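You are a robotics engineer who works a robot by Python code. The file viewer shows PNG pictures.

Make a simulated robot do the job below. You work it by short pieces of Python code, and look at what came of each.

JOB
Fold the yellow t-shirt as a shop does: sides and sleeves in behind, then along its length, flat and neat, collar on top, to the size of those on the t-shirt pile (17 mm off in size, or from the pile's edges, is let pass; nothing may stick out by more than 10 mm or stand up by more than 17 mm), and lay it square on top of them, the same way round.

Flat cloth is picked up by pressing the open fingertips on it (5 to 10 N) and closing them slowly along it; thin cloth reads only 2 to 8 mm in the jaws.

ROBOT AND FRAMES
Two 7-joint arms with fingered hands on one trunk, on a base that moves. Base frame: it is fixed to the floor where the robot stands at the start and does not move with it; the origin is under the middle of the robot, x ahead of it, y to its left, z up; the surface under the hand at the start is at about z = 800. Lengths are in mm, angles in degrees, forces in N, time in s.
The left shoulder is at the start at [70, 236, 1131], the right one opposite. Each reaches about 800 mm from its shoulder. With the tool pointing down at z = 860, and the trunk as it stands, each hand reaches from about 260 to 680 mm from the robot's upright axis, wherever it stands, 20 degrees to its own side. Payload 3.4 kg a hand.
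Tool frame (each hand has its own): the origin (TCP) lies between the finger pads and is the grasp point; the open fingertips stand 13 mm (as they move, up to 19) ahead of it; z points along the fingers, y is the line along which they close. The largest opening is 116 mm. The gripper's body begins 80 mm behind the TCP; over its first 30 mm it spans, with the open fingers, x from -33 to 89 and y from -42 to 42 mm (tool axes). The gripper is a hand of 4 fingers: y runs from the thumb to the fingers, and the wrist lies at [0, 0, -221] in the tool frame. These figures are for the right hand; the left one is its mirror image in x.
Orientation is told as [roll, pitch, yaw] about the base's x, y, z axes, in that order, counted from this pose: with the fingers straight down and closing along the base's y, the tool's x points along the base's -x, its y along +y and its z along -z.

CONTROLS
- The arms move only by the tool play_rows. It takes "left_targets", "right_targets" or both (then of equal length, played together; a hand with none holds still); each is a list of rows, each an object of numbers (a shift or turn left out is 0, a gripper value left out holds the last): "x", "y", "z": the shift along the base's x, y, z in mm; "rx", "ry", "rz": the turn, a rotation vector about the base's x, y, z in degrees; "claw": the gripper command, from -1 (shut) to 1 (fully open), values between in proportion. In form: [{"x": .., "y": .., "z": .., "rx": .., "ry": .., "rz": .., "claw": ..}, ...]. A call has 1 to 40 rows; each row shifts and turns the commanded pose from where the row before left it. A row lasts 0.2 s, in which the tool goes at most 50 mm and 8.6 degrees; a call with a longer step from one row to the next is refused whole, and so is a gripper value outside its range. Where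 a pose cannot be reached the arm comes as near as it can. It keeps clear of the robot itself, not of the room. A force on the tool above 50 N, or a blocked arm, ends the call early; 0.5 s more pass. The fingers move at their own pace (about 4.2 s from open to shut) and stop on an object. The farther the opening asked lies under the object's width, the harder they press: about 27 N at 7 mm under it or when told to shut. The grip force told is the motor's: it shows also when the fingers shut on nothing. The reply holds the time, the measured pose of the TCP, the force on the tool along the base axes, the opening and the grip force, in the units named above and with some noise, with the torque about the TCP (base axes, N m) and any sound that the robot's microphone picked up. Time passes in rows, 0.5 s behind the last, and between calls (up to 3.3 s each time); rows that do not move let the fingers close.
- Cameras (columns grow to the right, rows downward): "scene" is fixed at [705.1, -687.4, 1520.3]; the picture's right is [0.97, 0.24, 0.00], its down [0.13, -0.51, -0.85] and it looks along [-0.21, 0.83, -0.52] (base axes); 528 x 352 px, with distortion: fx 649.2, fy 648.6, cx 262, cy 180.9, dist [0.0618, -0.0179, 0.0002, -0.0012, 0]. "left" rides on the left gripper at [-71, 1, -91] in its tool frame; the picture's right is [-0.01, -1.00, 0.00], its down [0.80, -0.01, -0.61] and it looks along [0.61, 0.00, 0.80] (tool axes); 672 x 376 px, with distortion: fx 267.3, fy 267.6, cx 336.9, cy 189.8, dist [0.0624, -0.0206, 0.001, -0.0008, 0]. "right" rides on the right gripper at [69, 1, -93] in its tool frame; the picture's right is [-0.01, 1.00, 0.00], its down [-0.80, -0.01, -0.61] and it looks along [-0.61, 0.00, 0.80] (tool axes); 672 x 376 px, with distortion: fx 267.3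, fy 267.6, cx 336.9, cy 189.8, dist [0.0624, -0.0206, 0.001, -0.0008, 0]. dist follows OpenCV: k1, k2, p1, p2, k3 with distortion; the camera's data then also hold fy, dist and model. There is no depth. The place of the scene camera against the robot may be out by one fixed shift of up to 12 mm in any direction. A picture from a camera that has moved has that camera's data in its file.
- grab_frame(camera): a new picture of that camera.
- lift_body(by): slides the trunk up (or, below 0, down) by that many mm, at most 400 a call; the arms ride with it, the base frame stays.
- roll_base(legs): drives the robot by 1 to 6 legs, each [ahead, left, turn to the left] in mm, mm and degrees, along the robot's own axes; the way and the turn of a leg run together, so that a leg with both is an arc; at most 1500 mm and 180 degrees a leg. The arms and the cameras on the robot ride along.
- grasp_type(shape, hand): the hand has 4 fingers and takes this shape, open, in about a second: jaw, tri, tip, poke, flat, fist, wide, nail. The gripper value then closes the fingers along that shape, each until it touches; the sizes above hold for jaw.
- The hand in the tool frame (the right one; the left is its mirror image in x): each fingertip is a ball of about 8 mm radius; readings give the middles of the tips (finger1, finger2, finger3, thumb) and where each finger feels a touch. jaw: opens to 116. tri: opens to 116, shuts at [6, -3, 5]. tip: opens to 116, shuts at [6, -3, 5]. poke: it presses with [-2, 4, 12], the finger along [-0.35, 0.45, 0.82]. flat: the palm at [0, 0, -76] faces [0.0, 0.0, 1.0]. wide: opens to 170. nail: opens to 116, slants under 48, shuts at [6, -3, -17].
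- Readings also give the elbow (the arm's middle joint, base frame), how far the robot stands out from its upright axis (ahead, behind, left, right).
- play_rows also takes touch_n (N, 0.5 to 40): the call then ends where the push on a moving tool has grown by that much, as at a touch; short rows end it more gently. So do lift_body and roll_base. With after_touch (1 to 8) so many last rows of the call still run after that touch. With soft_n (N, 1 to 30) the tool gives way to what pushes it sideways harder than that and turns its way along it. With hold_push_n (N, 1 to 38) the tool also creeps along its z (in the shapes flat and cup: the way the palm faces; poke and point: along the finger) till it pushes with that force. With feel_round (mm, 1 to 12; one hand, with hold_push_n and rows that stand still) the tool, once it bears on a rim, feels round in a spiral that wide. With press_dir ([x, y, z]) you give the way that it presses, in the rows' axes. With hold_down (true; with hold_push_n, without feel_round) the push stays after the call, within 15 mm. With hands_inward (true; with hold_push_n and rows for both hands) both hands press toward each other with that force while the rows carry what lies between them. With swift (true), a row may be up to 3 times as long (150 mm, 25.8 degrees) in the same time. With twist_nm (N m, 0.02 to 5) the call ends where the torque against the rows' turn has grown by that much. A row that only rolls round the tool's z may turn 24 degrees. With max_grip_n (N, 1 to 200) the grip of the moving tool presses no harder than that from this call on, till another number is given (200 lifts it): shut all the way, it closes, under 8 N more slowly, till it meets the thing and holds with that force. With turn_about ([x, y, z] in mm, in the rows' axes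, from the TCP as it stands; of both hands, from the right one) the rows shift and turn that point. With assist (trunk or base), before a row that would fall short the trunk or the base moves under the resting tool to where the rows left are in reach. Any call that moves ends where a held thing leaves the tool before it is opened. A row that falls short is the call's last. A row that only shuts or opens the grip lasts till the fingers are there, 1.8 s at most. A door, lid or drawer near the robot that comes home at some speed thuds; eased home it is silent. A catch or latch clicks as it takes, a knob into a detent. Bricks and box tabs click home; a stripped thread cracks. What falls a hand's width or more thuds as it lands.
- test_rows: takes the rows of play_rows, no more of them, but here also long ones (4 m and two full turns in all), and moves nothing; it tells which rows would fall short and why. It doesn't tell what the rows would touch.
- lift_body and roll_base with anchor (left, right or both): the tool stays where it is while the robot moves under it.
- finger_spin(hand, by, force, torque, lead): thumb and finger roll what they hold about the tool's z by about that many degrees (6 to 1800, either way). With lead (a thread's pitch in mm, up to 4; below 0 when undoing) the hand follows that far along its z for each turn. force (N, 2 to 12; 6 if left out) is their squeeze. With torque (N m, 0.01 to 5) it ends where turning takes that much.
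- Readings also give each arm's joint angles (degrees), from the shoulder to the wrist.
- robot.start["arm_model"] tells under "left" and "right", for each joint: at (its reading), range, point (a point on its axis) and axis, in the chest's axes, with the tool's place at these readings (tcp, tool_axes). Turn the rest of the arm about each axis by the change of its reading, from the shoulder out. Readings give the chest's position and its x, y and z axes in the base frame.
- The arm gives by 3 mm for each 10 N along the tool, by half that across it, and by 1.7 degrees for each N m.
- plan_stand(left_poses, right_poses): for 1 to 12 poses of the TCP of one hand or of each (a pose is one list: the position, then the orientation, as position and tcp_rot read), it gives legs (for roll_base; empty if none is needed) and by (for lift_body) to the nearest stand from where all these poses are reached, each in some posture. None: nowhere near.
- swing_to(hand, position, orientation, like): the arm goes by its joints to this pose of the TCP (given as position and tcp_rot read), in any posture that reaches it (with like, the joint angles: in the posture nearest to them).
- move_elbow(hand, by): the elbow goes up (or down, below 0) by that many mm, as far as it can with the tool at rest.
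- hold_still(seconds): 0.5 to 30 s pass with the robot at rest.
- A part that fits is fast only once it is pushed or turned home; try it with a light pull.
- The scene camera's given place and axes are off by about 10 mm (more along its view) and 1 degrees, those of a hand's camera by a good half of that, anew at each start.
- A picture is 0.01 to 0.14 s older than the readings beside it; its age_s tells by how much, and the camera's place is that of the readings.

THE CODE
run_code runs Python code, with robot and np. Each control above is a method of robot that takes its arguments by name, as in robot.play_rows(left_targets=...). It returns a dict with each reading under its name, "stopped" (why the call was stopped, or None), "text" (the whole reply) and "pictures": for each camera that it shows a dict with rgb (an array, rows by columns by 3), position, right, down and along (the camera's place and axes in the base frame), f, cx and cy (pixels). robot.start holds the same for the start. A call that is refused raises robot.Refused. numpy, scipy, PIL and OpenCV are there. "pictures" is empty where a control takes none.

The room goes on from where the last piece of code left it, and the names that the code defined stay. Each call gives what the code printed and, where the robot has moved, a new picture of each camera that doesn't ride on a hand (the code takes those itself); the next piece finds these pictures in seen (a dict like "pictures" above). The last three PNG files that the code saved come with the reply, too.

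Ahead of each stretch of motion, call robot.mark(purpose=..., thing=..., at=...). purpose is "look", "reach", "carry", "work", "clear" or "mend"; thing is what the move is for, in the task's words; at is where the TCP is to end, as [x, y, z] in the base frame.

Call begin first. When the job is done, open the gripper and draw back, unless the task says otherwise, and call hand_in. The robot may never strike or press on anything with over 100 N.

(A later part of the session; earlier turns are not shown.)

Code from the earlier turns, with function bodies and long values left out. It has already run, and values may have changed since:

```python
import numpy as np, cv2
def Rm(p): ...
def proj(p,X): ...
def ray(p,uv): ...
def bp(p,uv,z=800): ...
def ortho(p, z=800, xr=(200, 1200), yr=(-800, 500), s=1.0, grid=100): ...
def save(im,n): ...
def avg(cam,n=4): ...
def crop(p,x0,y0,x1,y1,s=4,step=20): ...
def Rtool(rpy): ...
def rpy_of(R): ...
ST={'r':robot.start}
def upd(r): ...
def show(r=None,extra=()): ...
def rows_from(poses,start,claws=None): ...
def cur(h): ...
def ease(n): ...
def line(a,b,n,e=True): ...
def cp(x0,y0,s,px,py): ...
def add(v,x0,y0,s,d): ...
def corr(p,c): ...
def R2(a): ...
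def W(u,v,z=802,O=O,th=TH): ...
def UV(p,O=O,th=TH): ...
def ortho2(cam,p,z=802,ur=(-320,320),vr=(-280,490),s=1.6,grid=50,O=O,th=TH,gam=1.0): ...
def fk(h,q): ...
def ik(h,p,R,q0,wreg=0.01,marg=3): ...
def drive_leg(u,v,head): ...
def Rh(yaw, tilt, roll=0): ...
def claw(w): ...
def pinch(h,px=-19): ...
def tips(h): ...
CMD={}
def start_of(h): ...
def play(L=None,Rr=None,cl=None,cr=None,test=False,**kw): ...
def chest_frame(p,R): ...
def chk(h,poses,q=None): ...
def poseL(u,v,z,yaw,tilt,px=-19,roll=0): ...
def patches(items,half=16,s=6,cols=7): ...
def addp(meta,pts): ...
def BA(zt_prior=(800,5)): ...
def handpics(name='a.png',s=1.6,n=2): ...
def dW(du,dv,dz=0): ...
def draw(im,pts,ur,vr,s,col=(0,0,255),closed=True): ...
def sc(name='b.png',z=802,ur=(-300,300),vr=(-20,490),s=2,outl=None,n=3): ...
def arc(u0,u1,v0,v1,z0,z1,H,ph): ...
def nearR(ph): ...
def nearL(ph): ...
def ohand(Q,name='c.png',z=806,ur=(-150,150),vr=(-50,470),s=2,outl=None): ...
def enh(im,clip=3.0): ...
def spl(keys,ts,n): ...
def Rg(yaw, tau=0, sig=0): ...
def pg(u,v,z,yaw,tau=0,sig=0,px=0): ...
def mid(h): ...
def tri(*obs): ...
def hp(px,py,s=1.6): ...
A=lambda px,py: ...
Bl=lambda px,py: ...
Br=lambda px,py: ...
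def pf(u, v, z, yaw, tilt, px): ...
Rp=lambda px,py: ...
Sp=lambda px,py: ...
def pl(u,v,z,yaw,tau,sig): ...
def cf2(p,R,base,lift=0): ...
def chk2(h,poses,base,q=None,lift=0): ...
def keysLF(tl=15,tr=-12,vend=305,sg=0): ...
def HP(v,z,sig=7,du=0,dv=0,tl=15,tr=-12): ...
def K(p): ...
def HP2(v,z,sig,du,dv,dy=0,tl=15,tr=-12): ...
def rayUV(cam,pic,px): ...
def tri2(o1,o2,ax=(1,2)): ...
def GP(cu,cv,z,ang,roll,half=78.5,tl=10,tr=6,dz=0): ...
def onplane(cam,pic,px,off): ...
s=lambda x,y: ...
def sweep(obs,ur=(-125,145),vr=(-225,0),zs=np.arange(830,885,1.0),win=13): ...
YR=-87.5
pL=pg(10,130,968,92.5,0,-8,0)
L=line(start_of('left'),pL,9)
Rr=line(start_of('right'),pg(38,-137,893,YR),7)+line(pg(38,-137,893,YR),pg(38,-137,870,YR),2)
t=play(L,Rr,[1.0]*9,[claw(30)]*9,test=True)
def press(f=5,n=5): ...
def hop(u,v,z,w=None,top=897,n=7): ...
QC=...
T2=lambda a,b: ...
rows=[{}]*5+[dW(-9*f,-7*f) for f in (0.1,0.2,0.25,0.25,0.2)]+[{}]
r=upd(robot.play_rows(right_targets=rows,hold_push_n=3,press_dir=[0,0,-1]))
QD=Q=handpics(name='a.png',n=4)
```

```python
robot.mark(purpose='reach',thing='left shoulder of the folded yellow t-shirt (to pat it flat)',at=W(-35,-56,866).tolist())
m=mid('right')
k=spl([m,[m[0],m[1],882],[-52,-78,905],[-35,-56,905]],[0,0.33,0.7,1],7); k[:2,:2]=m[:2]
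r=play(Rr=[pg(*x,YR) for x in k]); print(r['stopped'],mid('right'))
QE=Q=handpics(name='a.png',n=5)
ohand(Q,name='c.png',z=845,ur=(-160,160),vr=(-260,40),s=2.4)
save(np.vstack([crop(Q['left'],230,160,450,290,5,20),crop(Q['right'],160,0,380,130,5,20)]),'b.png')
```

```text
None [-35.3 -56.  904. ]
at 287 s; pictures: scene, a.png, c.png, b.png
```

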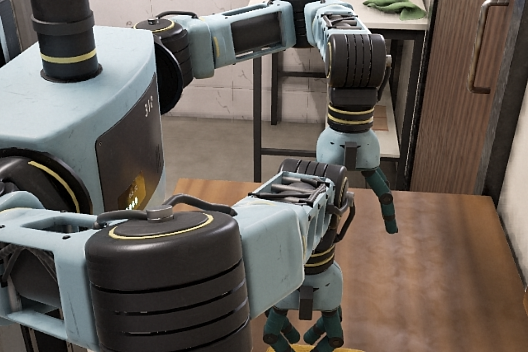

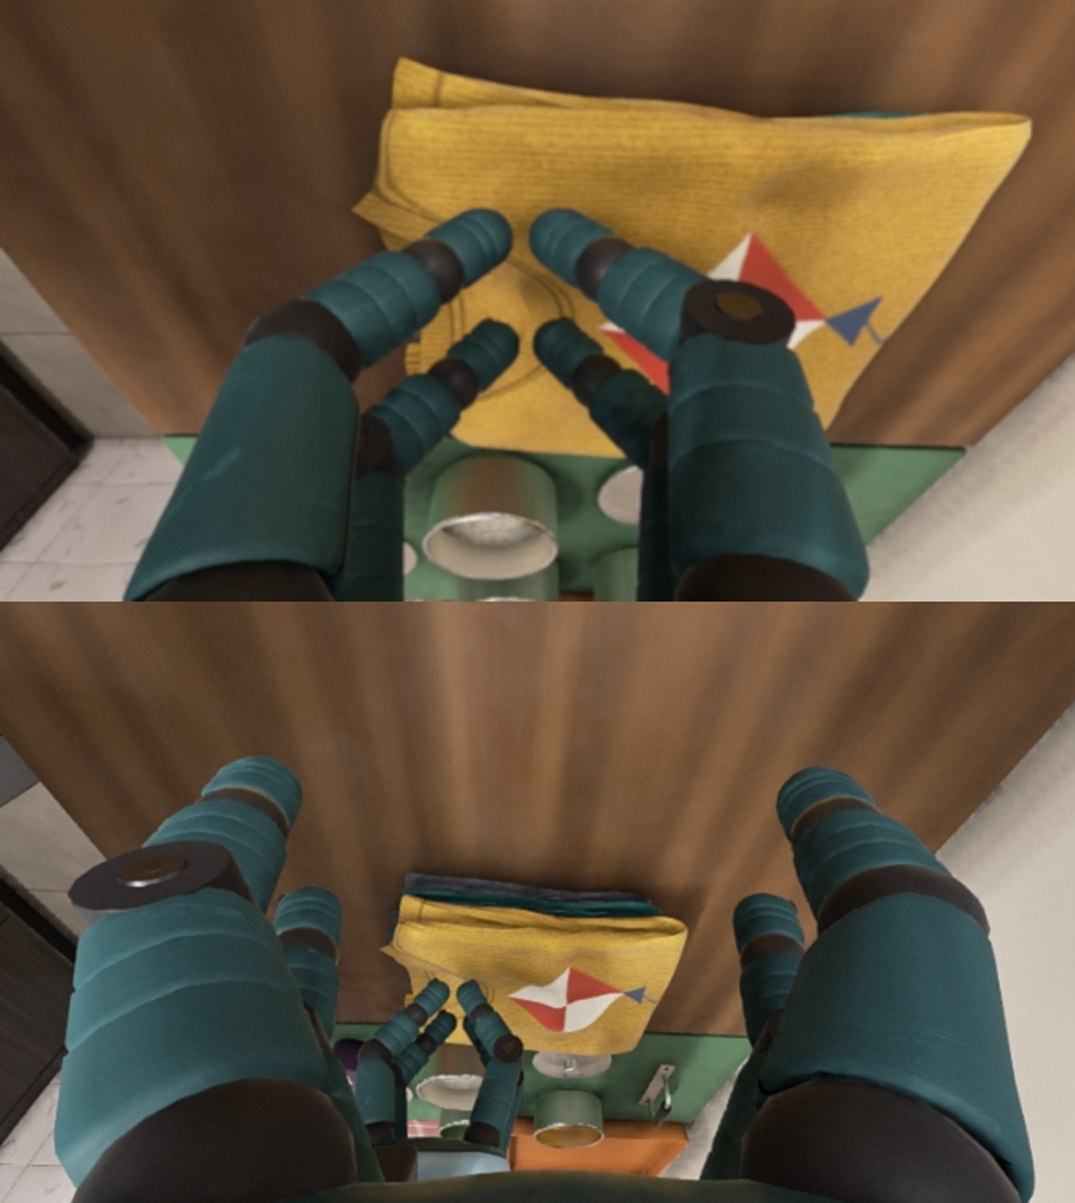

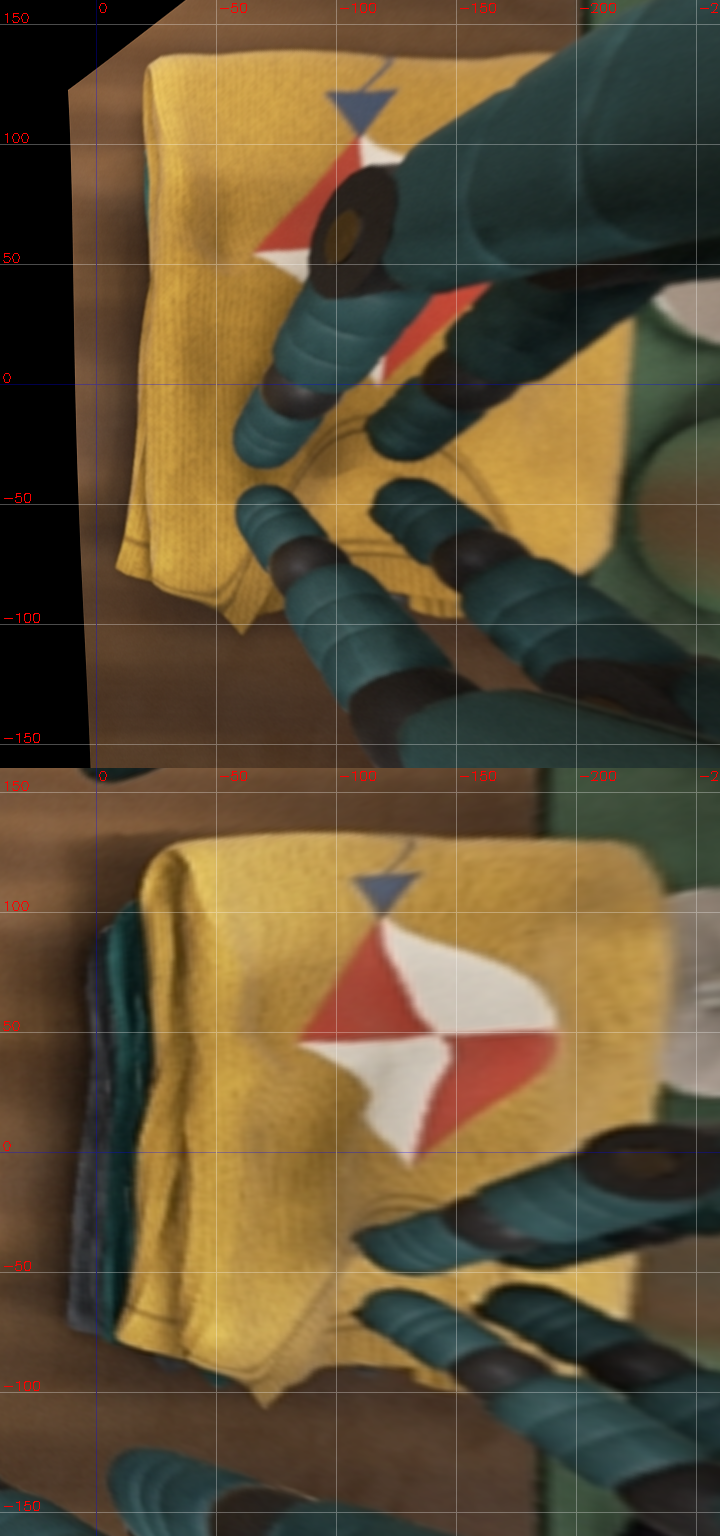

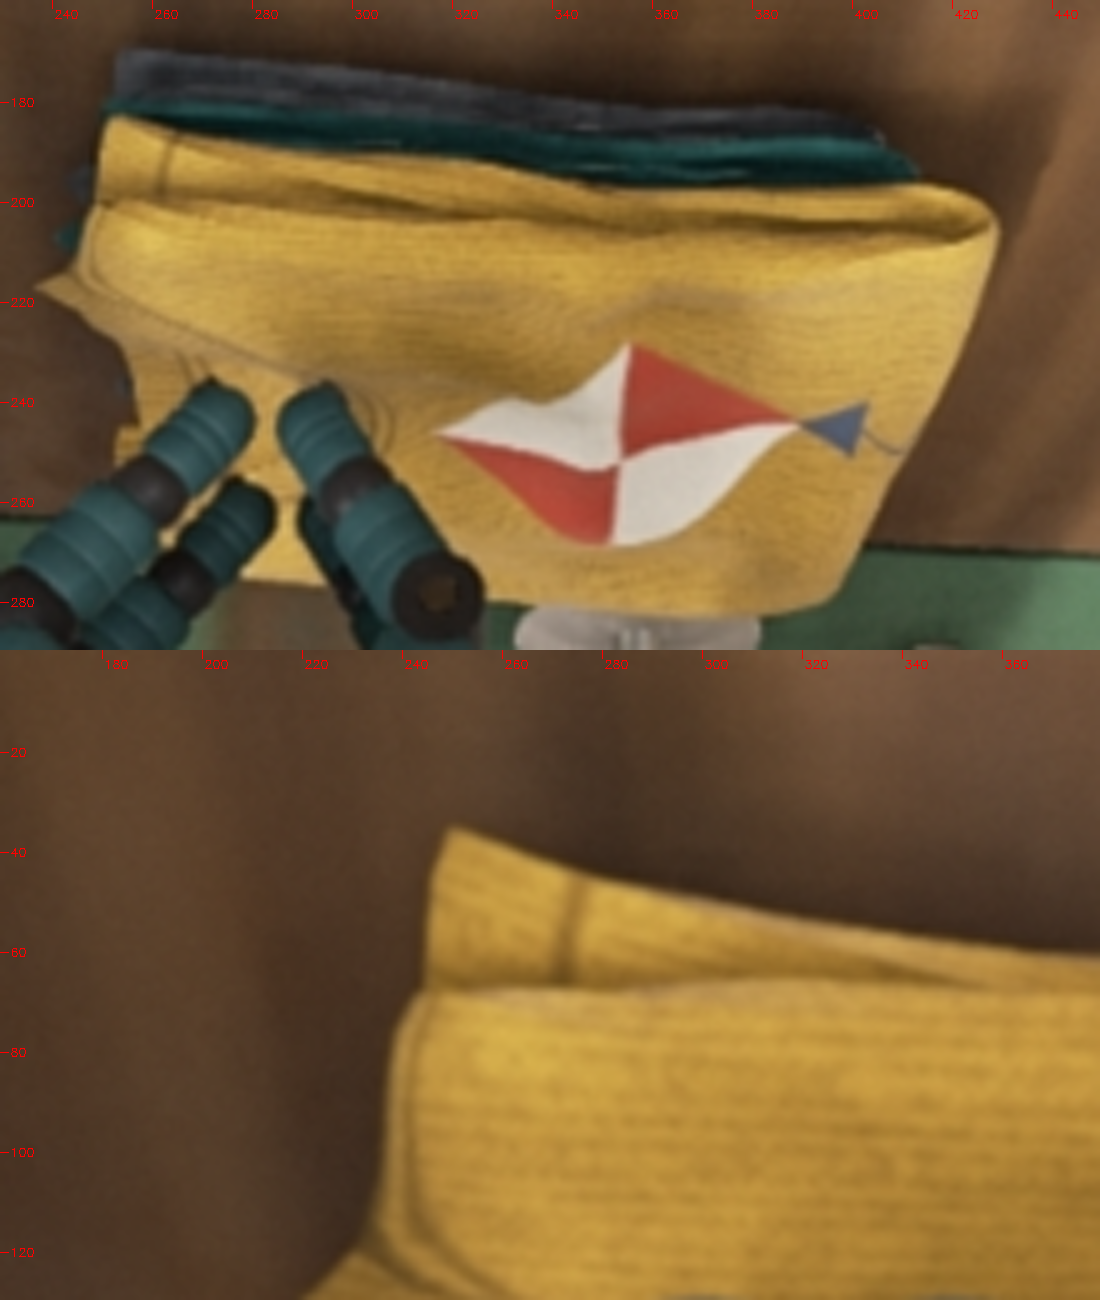

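```python
L5=lambda x,y:cp(230,160,5,x,y); R5=lambda x,y:cp(160,0,5,x,y-650)
print('hem corner',tri(('right',Q['right'],R5(452,827)),('left',Q['left'],L5(113,117))))
print('stitch end',tri(('right',Q['right'],R5(583,877)),('left',Q['left'],L5(178,132))))
print('shoulder',tri(('right',Q['right'],R5(422,991)),('left',Q['left'],L5(98,207))))
T2=lambda a,b:tri(('right',Q['right'],hp(*a)),('left',Q['left'],b))
print('tipL',T2((353,210),L5(35,288)))
print('fold left corner',T2((1031,124),L5(1000,232)))
print('logo left',T2((752,232),L5(630,343)))
print('logo far',T2((824,318),L5(798,425)))
print('logo near',T2((600,326),L5(434,434)))
for nm,px in (('teal near-left',L5(104,105)),('grey near-left',L5(120,52)),('teal far-left',L5(917,178)),('teal mid',L5(500,150))):
    a,d=rayUV('left',Q['left'],px); print(nm,[ (a+d*(z-a[2])/d[2]).round(0).tolist() for z in (800,810,820,830,837)])
```

```text
hem corner ([-76.7, -7.7, 845.7], [0.5, 0.5])
stitch end ([-63.6, -11.6, 845.6], [0.0, 0.0])
shoulder ([-77.7, -19.0, 862.1], [0.7, 0.7])
tipL ([-99.5, -54.8, 856.7], [0.9, 0.9])
fold left corner ([121.9, -20.1, 856.6], [0.4, 0.4])
logo left ([41.4, -53.0, 868.2], [0.3, 0.3])
logo far ([91.1, -98.2, 858.3], [0.5, 0.5])
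logo near ([-4.9, -99.2, 865.4], [0.2, 0.2])
teal near-left [[-96.0, -49.0, 800.0], [-93.0, -39.0, 810.0], [-89.0, -29.0, 820.0], [-85.0, -19.0, 830.0], [-82.0, -13.0, 837.0]]
grey near-left [[-89.0, -30.0, 800.0], [-86.0, -21.0, 810.0], [-82.0, -12.0, 820.0], [-78.0, -3.0, 830.0], [-76.0, 4.0, 837.0]]
teal far-left [[126.0, -63.0, 800.0], [121.0, -52.0, 810.0], [116.0, -42.0, 820.0], [112.0, -32.0, 830.0], [108.0, -24.0, 837.0]]
teal mid [[9.0, -59.0, 800.0], [9.0, -49.0, 810.0], [9.0, -39.0, 820.0], [8.0, -29.0, 830.0], [8.0, -21.0, 837.0]]
at 287 s; pictures: none, as the robot has not moved
```

```python
robot.mark(purpose='work',thing='hem corner of the folded yellow t-shirt (tuck it in flush)',at=W(-61,4,851).tolist())
m=pinch('right',-19); print(m)
k=spl([m,[-52,-15,898],[-61,7,872],[-61,6,847]],[0,0.42,0.75,1],10)
k=np.vstack([k,[[-61,v,846] for v in (2,-3,-8,-12,-15,-16,-16)],[[-61,-10,846],[-61,0,849],[-60,4,868],[-56,2,888],[-52,-4,898]]])
Rr=[pg(*x,YR,0,0,-19) for x in k]
pL=pg(10,205,1000,92.5,0,-12,0)
L=line(start_of('left'),pL,6)+[pL]*(len(Rr)-6)
print(k[:10].round().T)
t=play(L,Rr,test=True)
if t.startswith('every'):
    r=play(L,Rr); print(r['stopped'],pinch('right',-19))
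    QF=Q=handpics(name='a.png',n=5)
    ohand(Q,name='c.png',z=848,ur=(-160,160),vr=(-260,40),s=2.4)
```

```text
[-34.51651052 -74.94510415 904.0332907 ]
[[-36. -40. -46. -51. -55. -59. -60. -61. -61. -61.]
 [-69. -54. -36. -18.  -5.   3.   6.   7.   7.   6.]
 [904. 903. 902. 899. 894. 887. 878. 865. 853. 847.]]
every row is in reach
left fingertips at the last pose, as now bent (base frame): [[559.0, 164.0, 997.0], [566.0, 128.0, 1004.0], [696.0, 151.0, 1003.0], [689.0, 187.0, 996.0]]
right fingertips at the last pose, as now bent (base frame): [[597.0, -19.0, 897.0], [604.0, -56.0, 897.0], [585.0, -60.0, 897.0], [578.0, -22.0, 897.0]]
None [-52.2165954   -3.92820563 896.80006854]
at 293 s; pictures: scene, a.png, c.png
```

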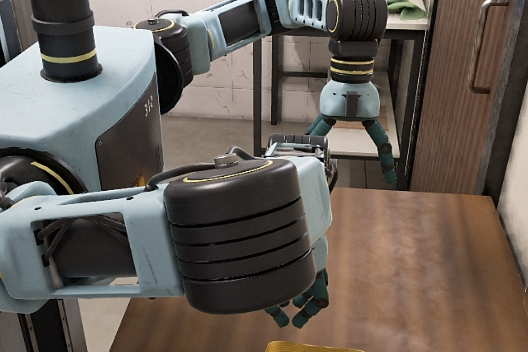

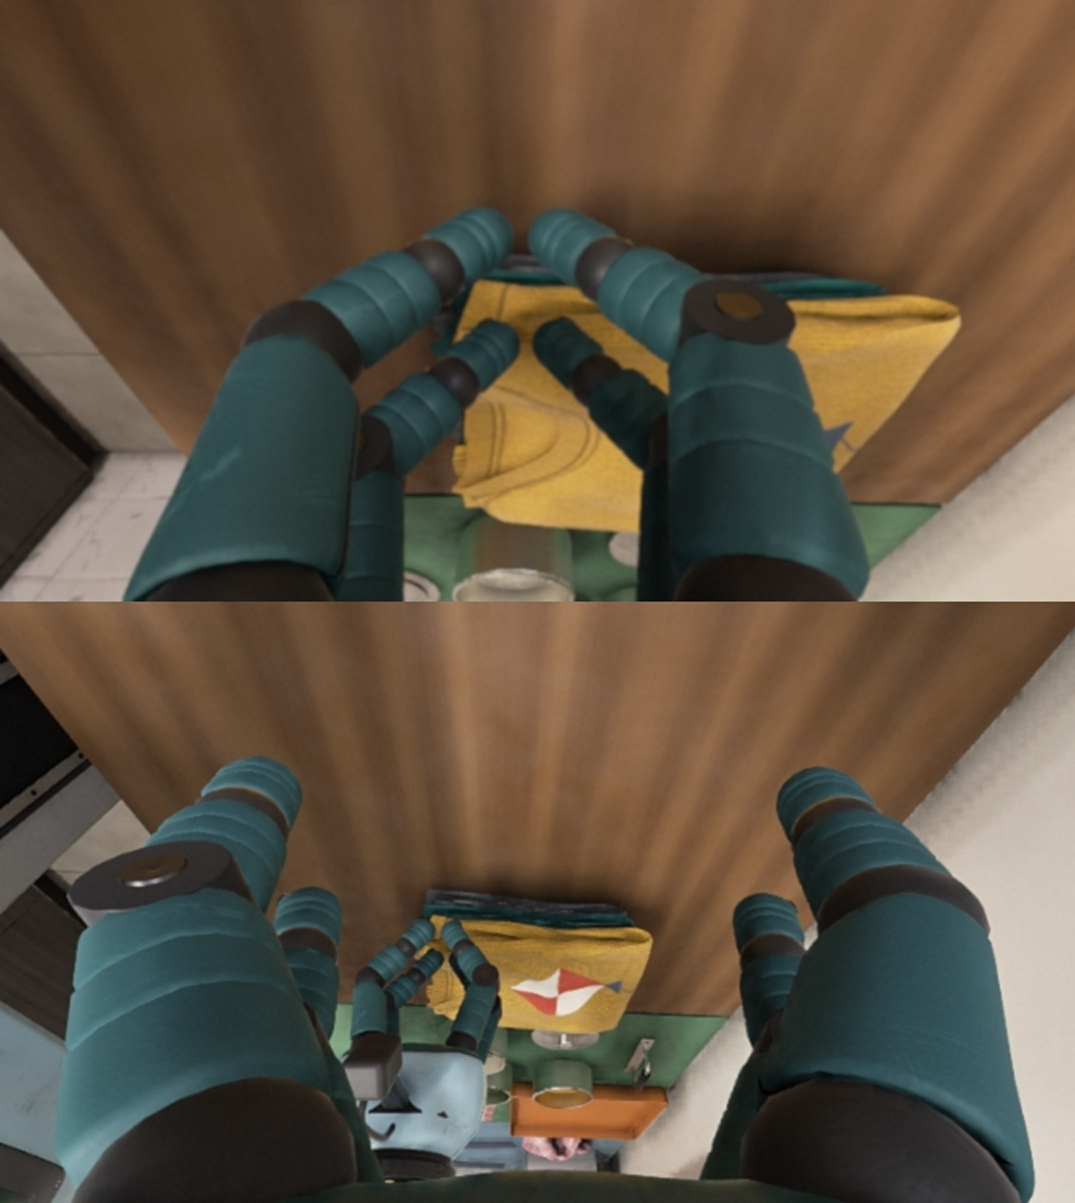

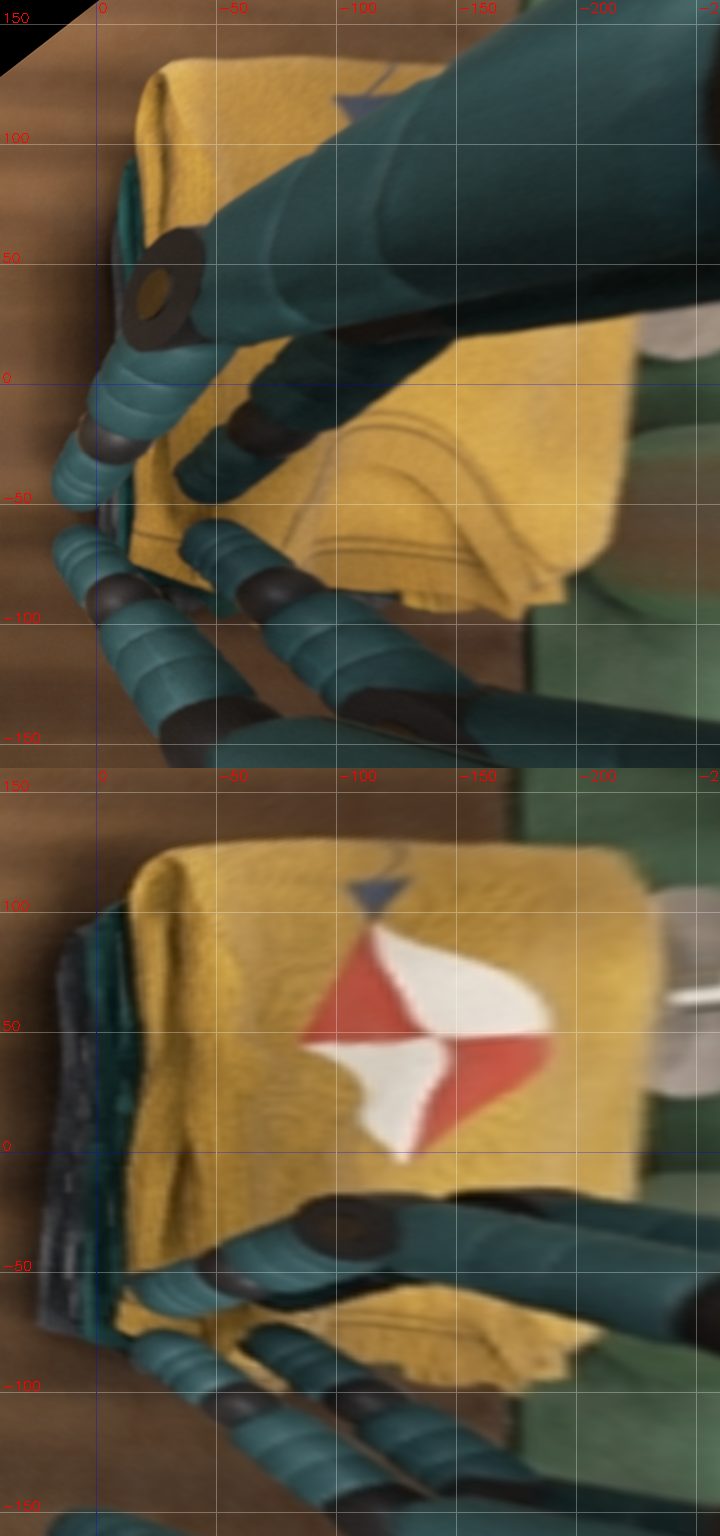

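```python
save(np.vstack([crop(Q['left'],240,170,420,280,6,20),crop(Q['right'],260,150,440,260,6,20)]),'b.png')
print('hem corner',tri(('right',Q['right'],hp(474,280)),('left',Q['left'],hp(431,917))))
print('fold left corner',tri(('right',Q['right'],hp(960,320)),('left',Q['left'],hp(652,940))))
p=avg('scene',4); save(crop(p,250,320,400,352,7,20),'c.png')
```

```text
hem corner ([-76.1, -16.5, 843.6], [0.6, 0.6])
fold left corner ([122.1, -21.8, 855.5], [0.7, 0.7])
at 293 s; pictures: b.png, c.png
```

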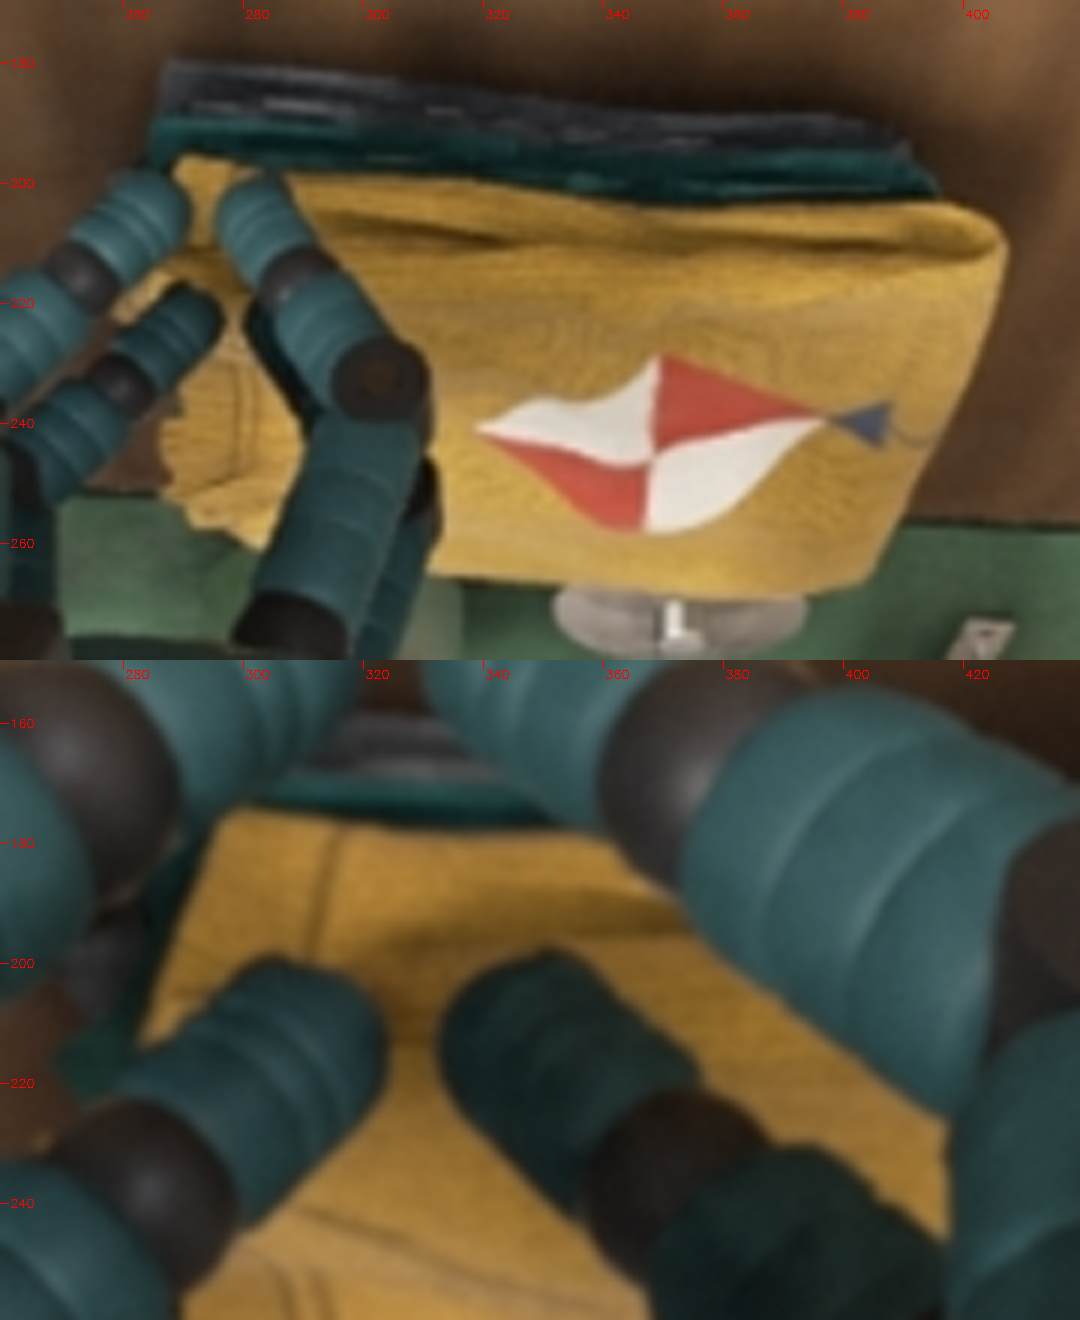

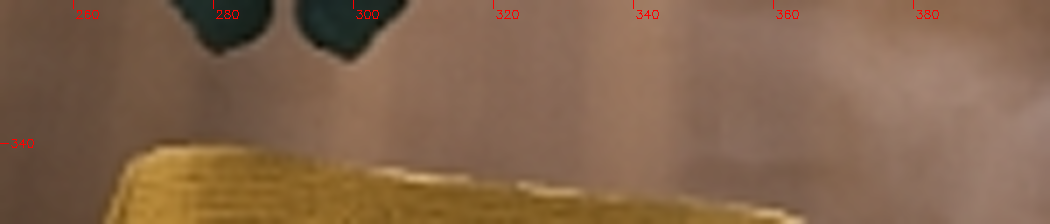

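```python
robot.mark(purpose='reach',thing='left shoulder of the folded yellow t-shirt (to pat it flat)',at=W(-35,-58,866).tolist())
r=play(Rr=line(start_of('right'),pg(-35,-58,903,YR),4)); print(r['stopped'],mid('right'))
QG=Q=handpics(name='a.png',n=5)
ohand(Q,name='c.png',z=855,ur=(-160,160),vr=(-260,40),s=2.4)
save(np.vstack([crop(Q['left'],240,170,420,280,6,20),crop(Q['right'],200,20,380,150,6,20)]),'b.png')
```

```text
None [-34.9 -58.9 901.6]
at 294 s; pictures: scene, a.png, c.png, b.png
```

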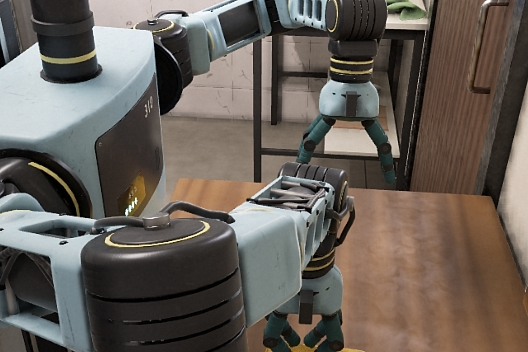

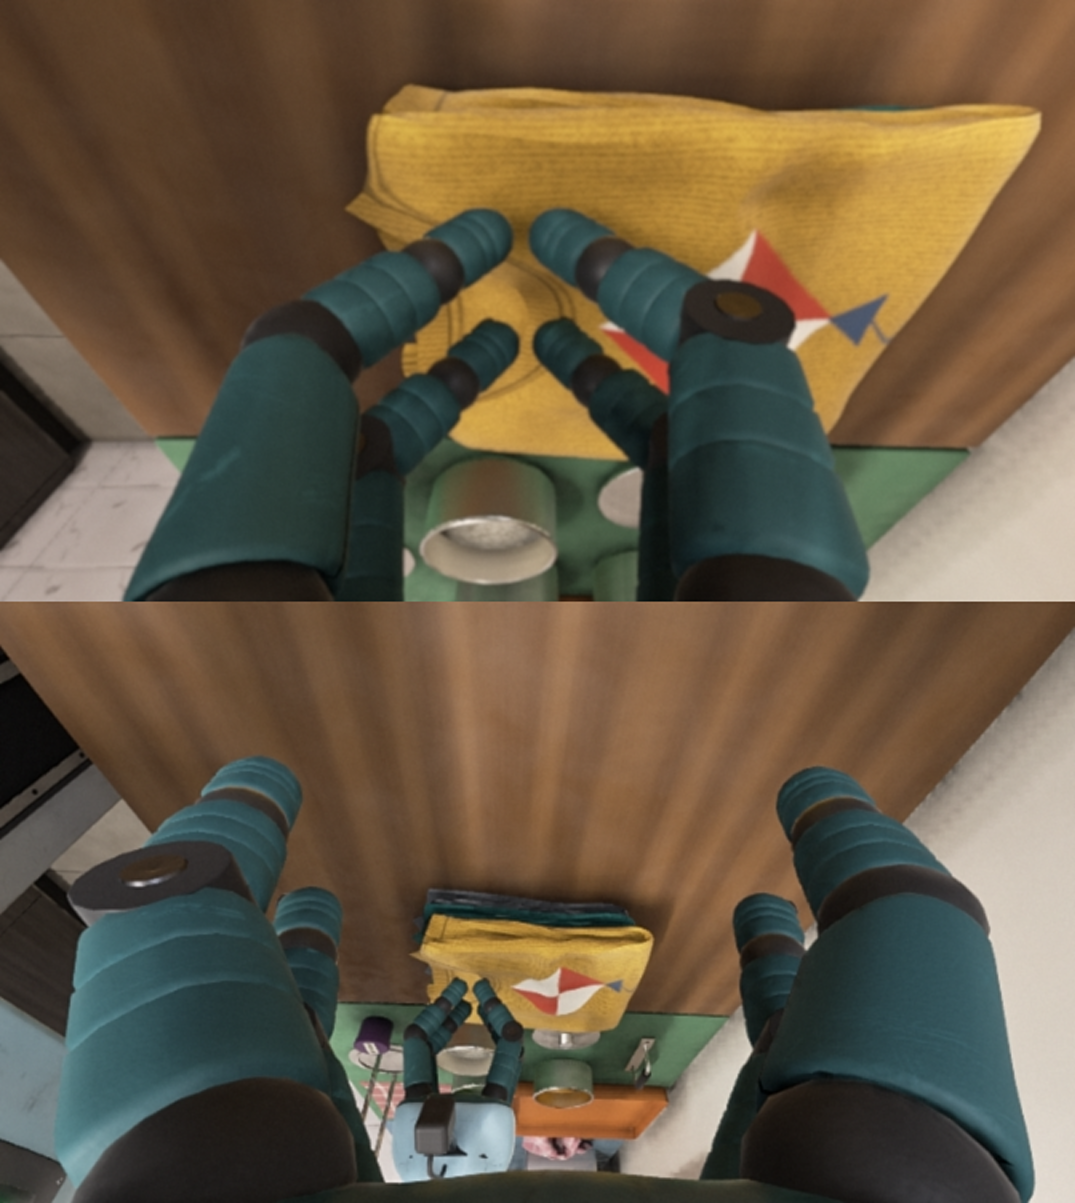

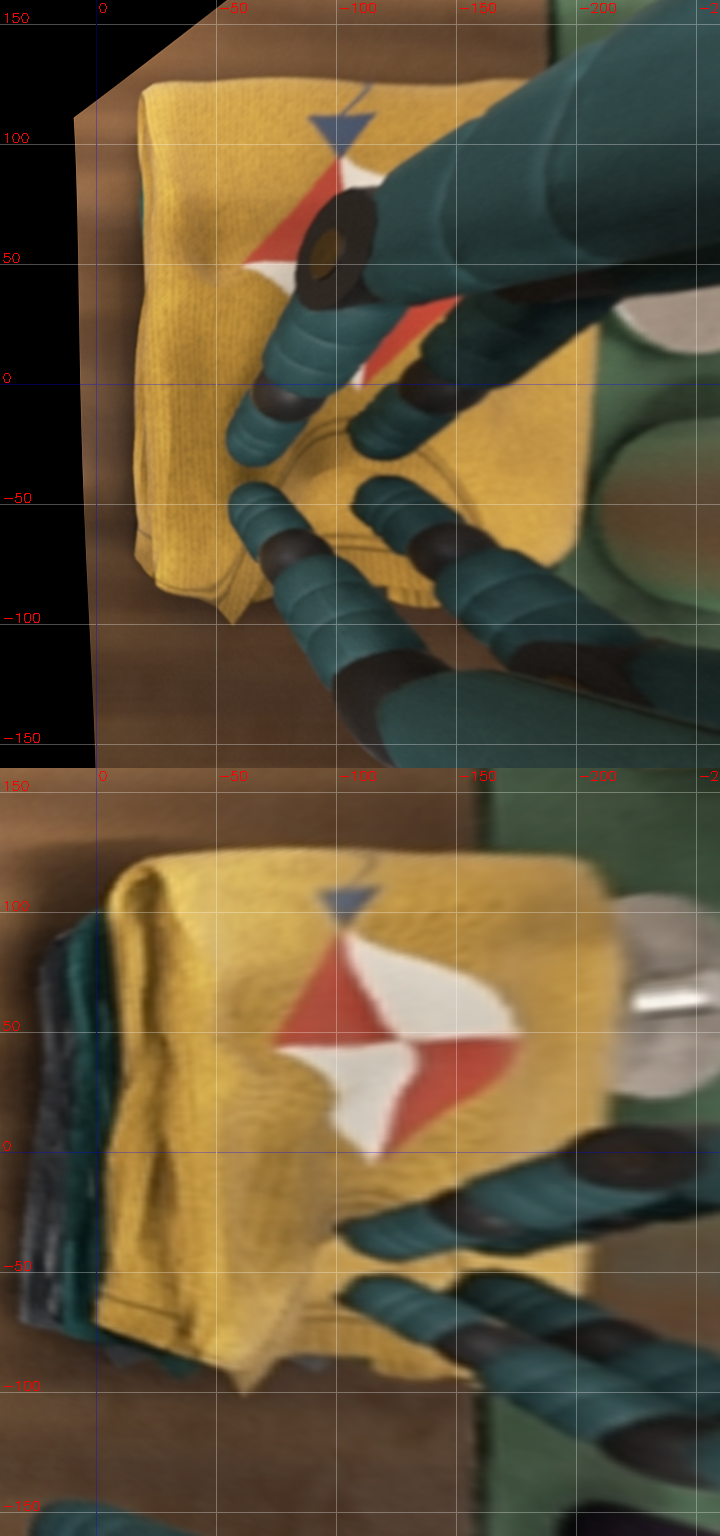

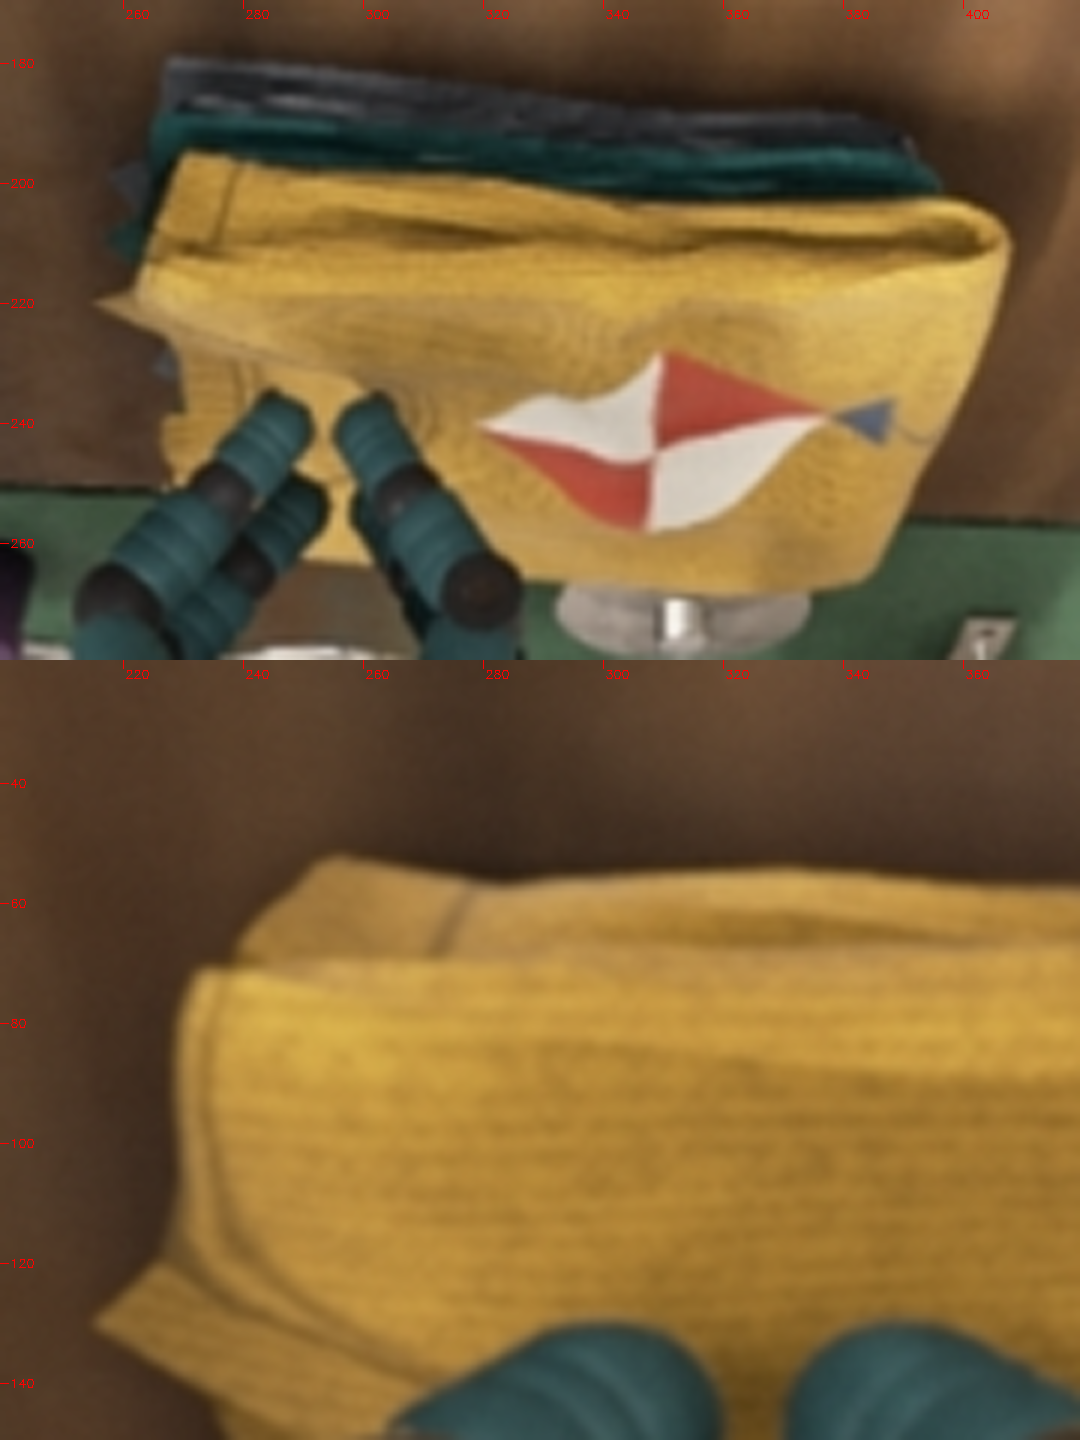

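```python
robot.mark(purpose='work',thing='folded yellow t-shirt (pat flat)',at=W(-30,-58,865).tolist())
r=play(Rr=line(start_of('right'),pg(-30,-58,862,YR),3)); print(r['stopped'],r['right_contact_force'],mid('right'))
press(5,4)
m=mid('right')
k=spl([m,[m[0],m[1],888],[5,-60,904],[30,-60,904]],[0,0.33,0.7,1],7); k[:2,:2]=m[:2]
r=play(Rr=[pg(*x,YR) for x in k]); print(r['stopped'],mid('right'),r['right_gripper_width'])
QH=Q=handpics(name='a.png',n=5)
ohand(Q,name='c.png',z=860,ur=(-160,160),vr=(-260,40),s=2.4)
save(np.vstack([crop(QG['left'],240,170,420,280,6,20),crop(Q['left'],240,170,420,280,6,20)]),'b.png')
```

```text
None [0.0, -0.3, 2.0] [-30.6 -58.4 861.4]
  pressed [-30.7 -58.6 860. ] [0.0, 0.0, 2.5] None
None [ 30.1 -60.1 903. ] 2.0
at 298 s; pictures: scene, a.png, c.png, b.png
```

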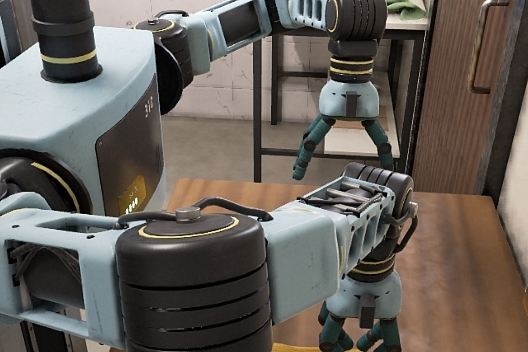

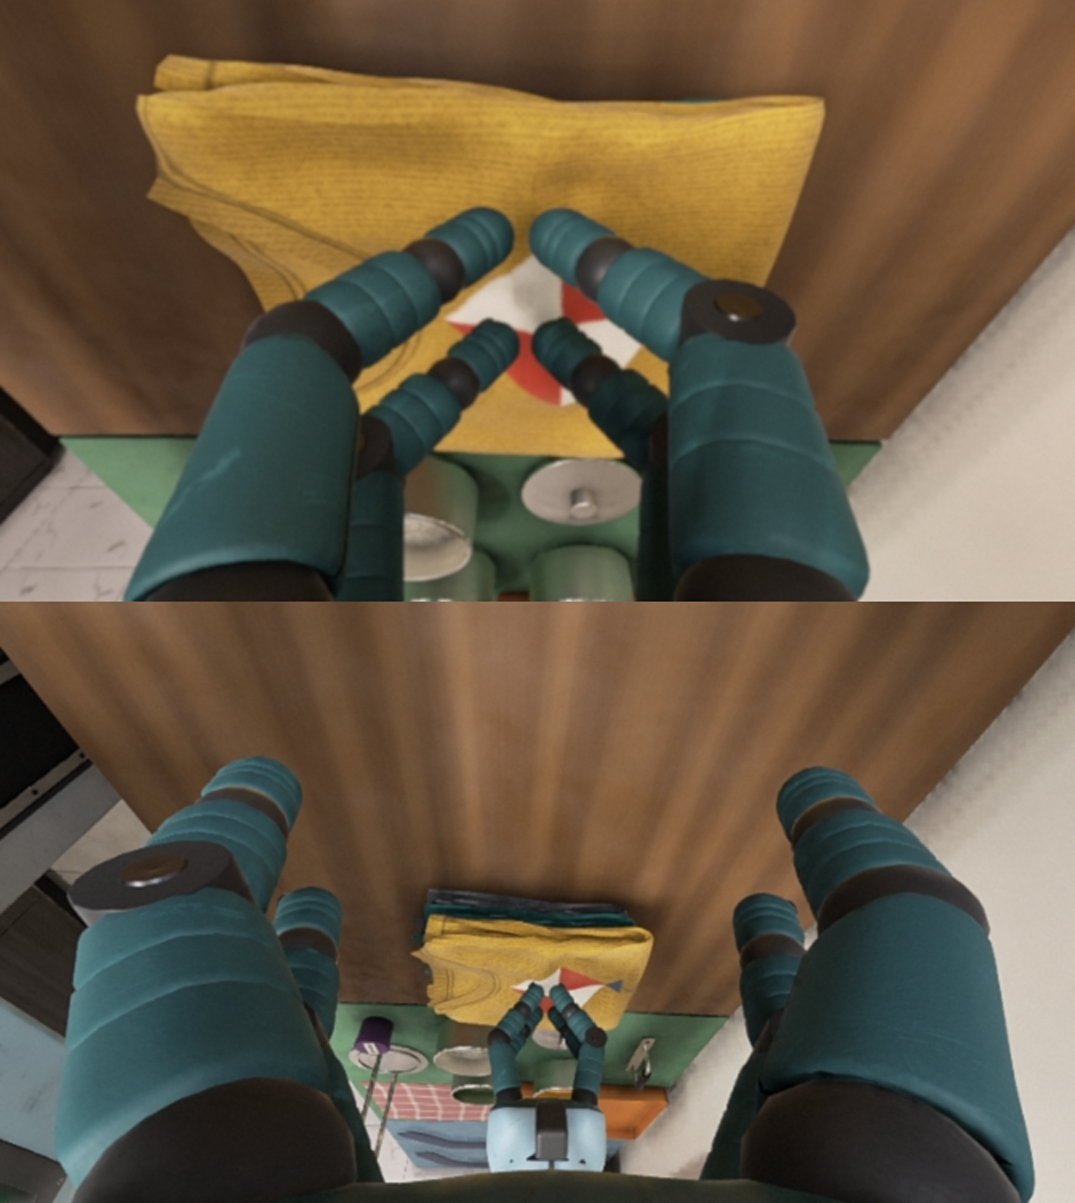

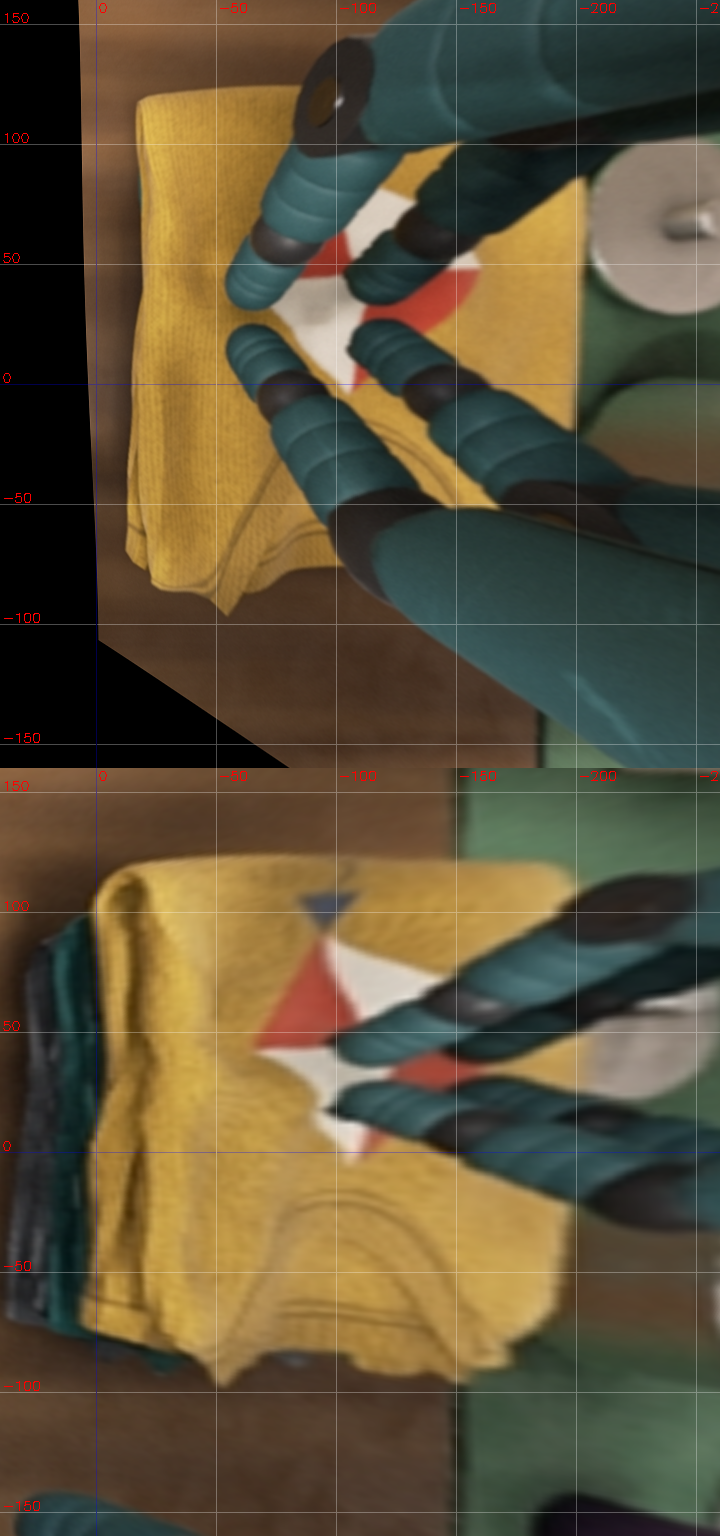

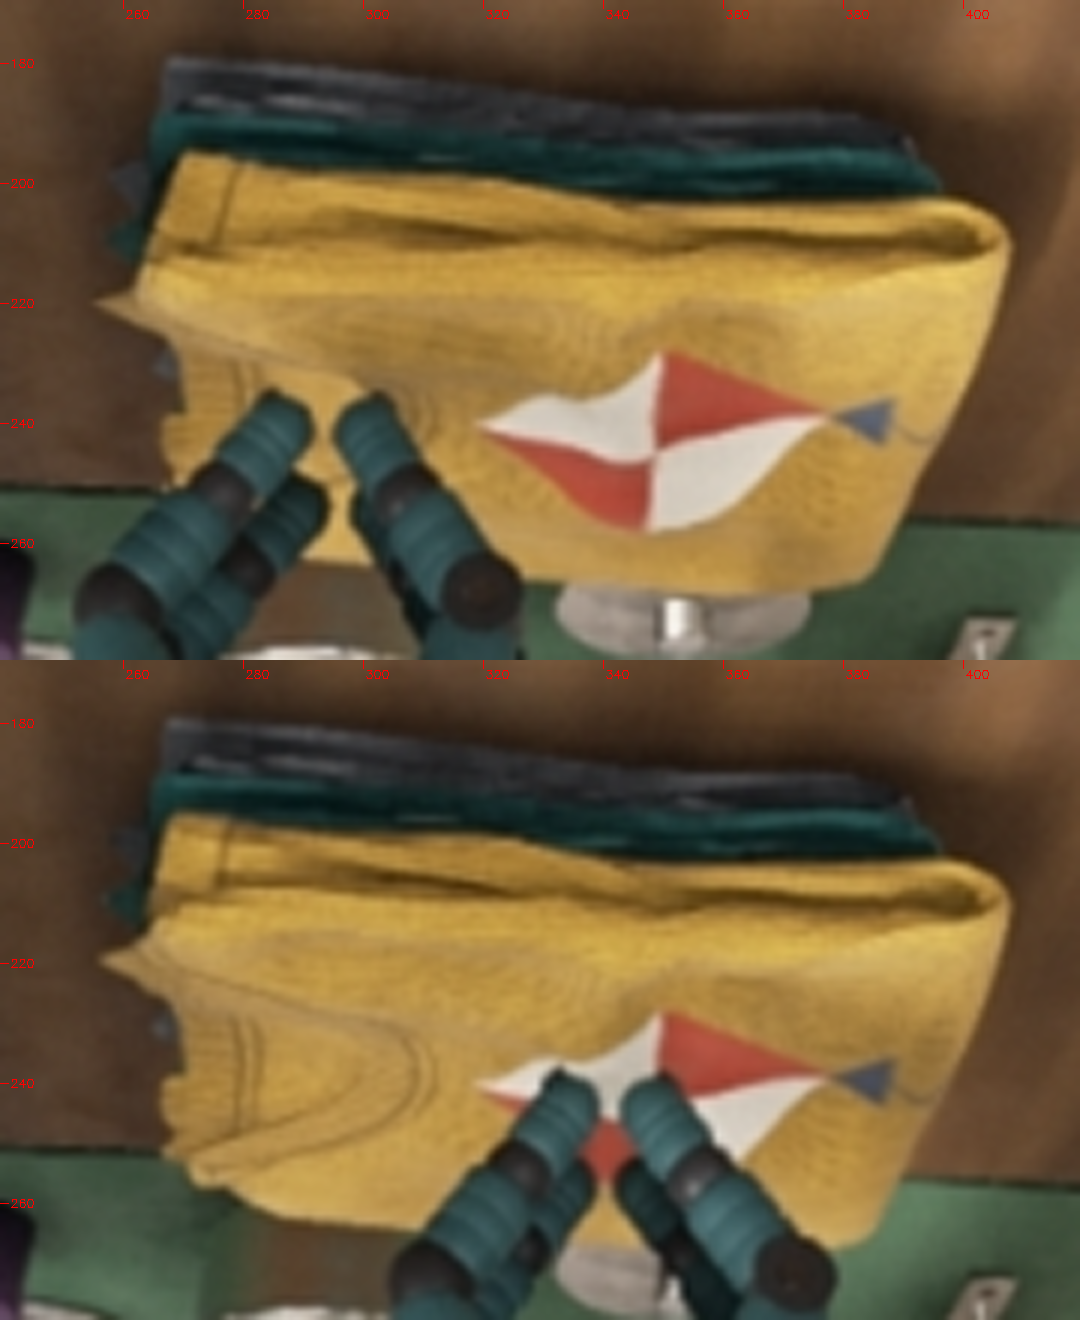

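```python
robot.mark(purpose='work',thing='folded yellow t-shirt (pat flat)',at=W(15,-140,865).tolist())
def pat(u,v,z=859,top=893):
    m=mid('right'); pts=[]
    if m[2]<880: pts+=[[m[0],m[1],m[2]+9],[m[0],m[1],top-6]]
    if np.hypot(u-m[0],v-m[1])>8: pts+=[[m[0]*.75+u*.25,m[1]*.75+v*.25,top],[m[0]*.25+u*.75,m[1]*.25+v*.75,top]]
    pts+=[[u,v,top-5],[u,v,z+14],[u,v,z+4],[u,v,z]]
    r=play(Rr=[pg(*x,YR) for x in pts]); print(r['stopped'],r['right_contact_force'],mid('right'),r['right_gripper_width'],r['right_finger_force'])
    return r['stopped'] is None and r['right_contact_force'][2]<20
ok=pat(28,-58) and pat(48,-122) and pat(10,-135)
m=mid('right')
k=spl([m,[m[0],m[1],892],[-10,-100,950],[-30,-62,985]],[0,0.28,0.65,1],9); k[:2,:2]=m[:2]
robot.mark(purpose='clear',thing='folded yellow t-shirt',at=W(-30,-62,990).tolist())
r=play(Rr=[pg(*x,YR) for x in k],cr=[None,None]+[1.0]*7); print(r['stopped'],mid('right'),r['right_gripper_width'])
```

```text
None [0.4, -0.1, 4.9] [ 28.3 -57.7 859.6] 2.0 0.1
None [-0.4, 0.3, 7.7] [  48.4 -121.8  859.8] 2.4 0.0
None [0.0, -0.3, 5.7] [  10.7 -134.9  860.1] 3.4 0.0
None [-29.9 -62.1 983.4] 115.1
at 306 s; pictures: scene
```

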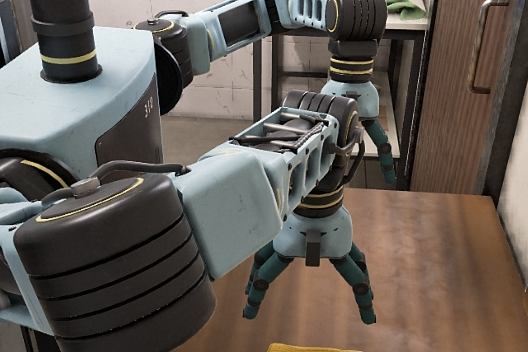

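```python
QI=Q=handpics(name='a.png',n=6)
ohand(Q,name='c.png',z=858,ur=(-160,160),vr=(-260,40),s=2.4)
save(np.vstack([crop(Q['left'],240,170,420,280,6,20),crop(Q['right'],220,10,580,230,3,20)]),'b.png')
```

```text
at 306 s; pictures: a.png, c.png, b.png
```

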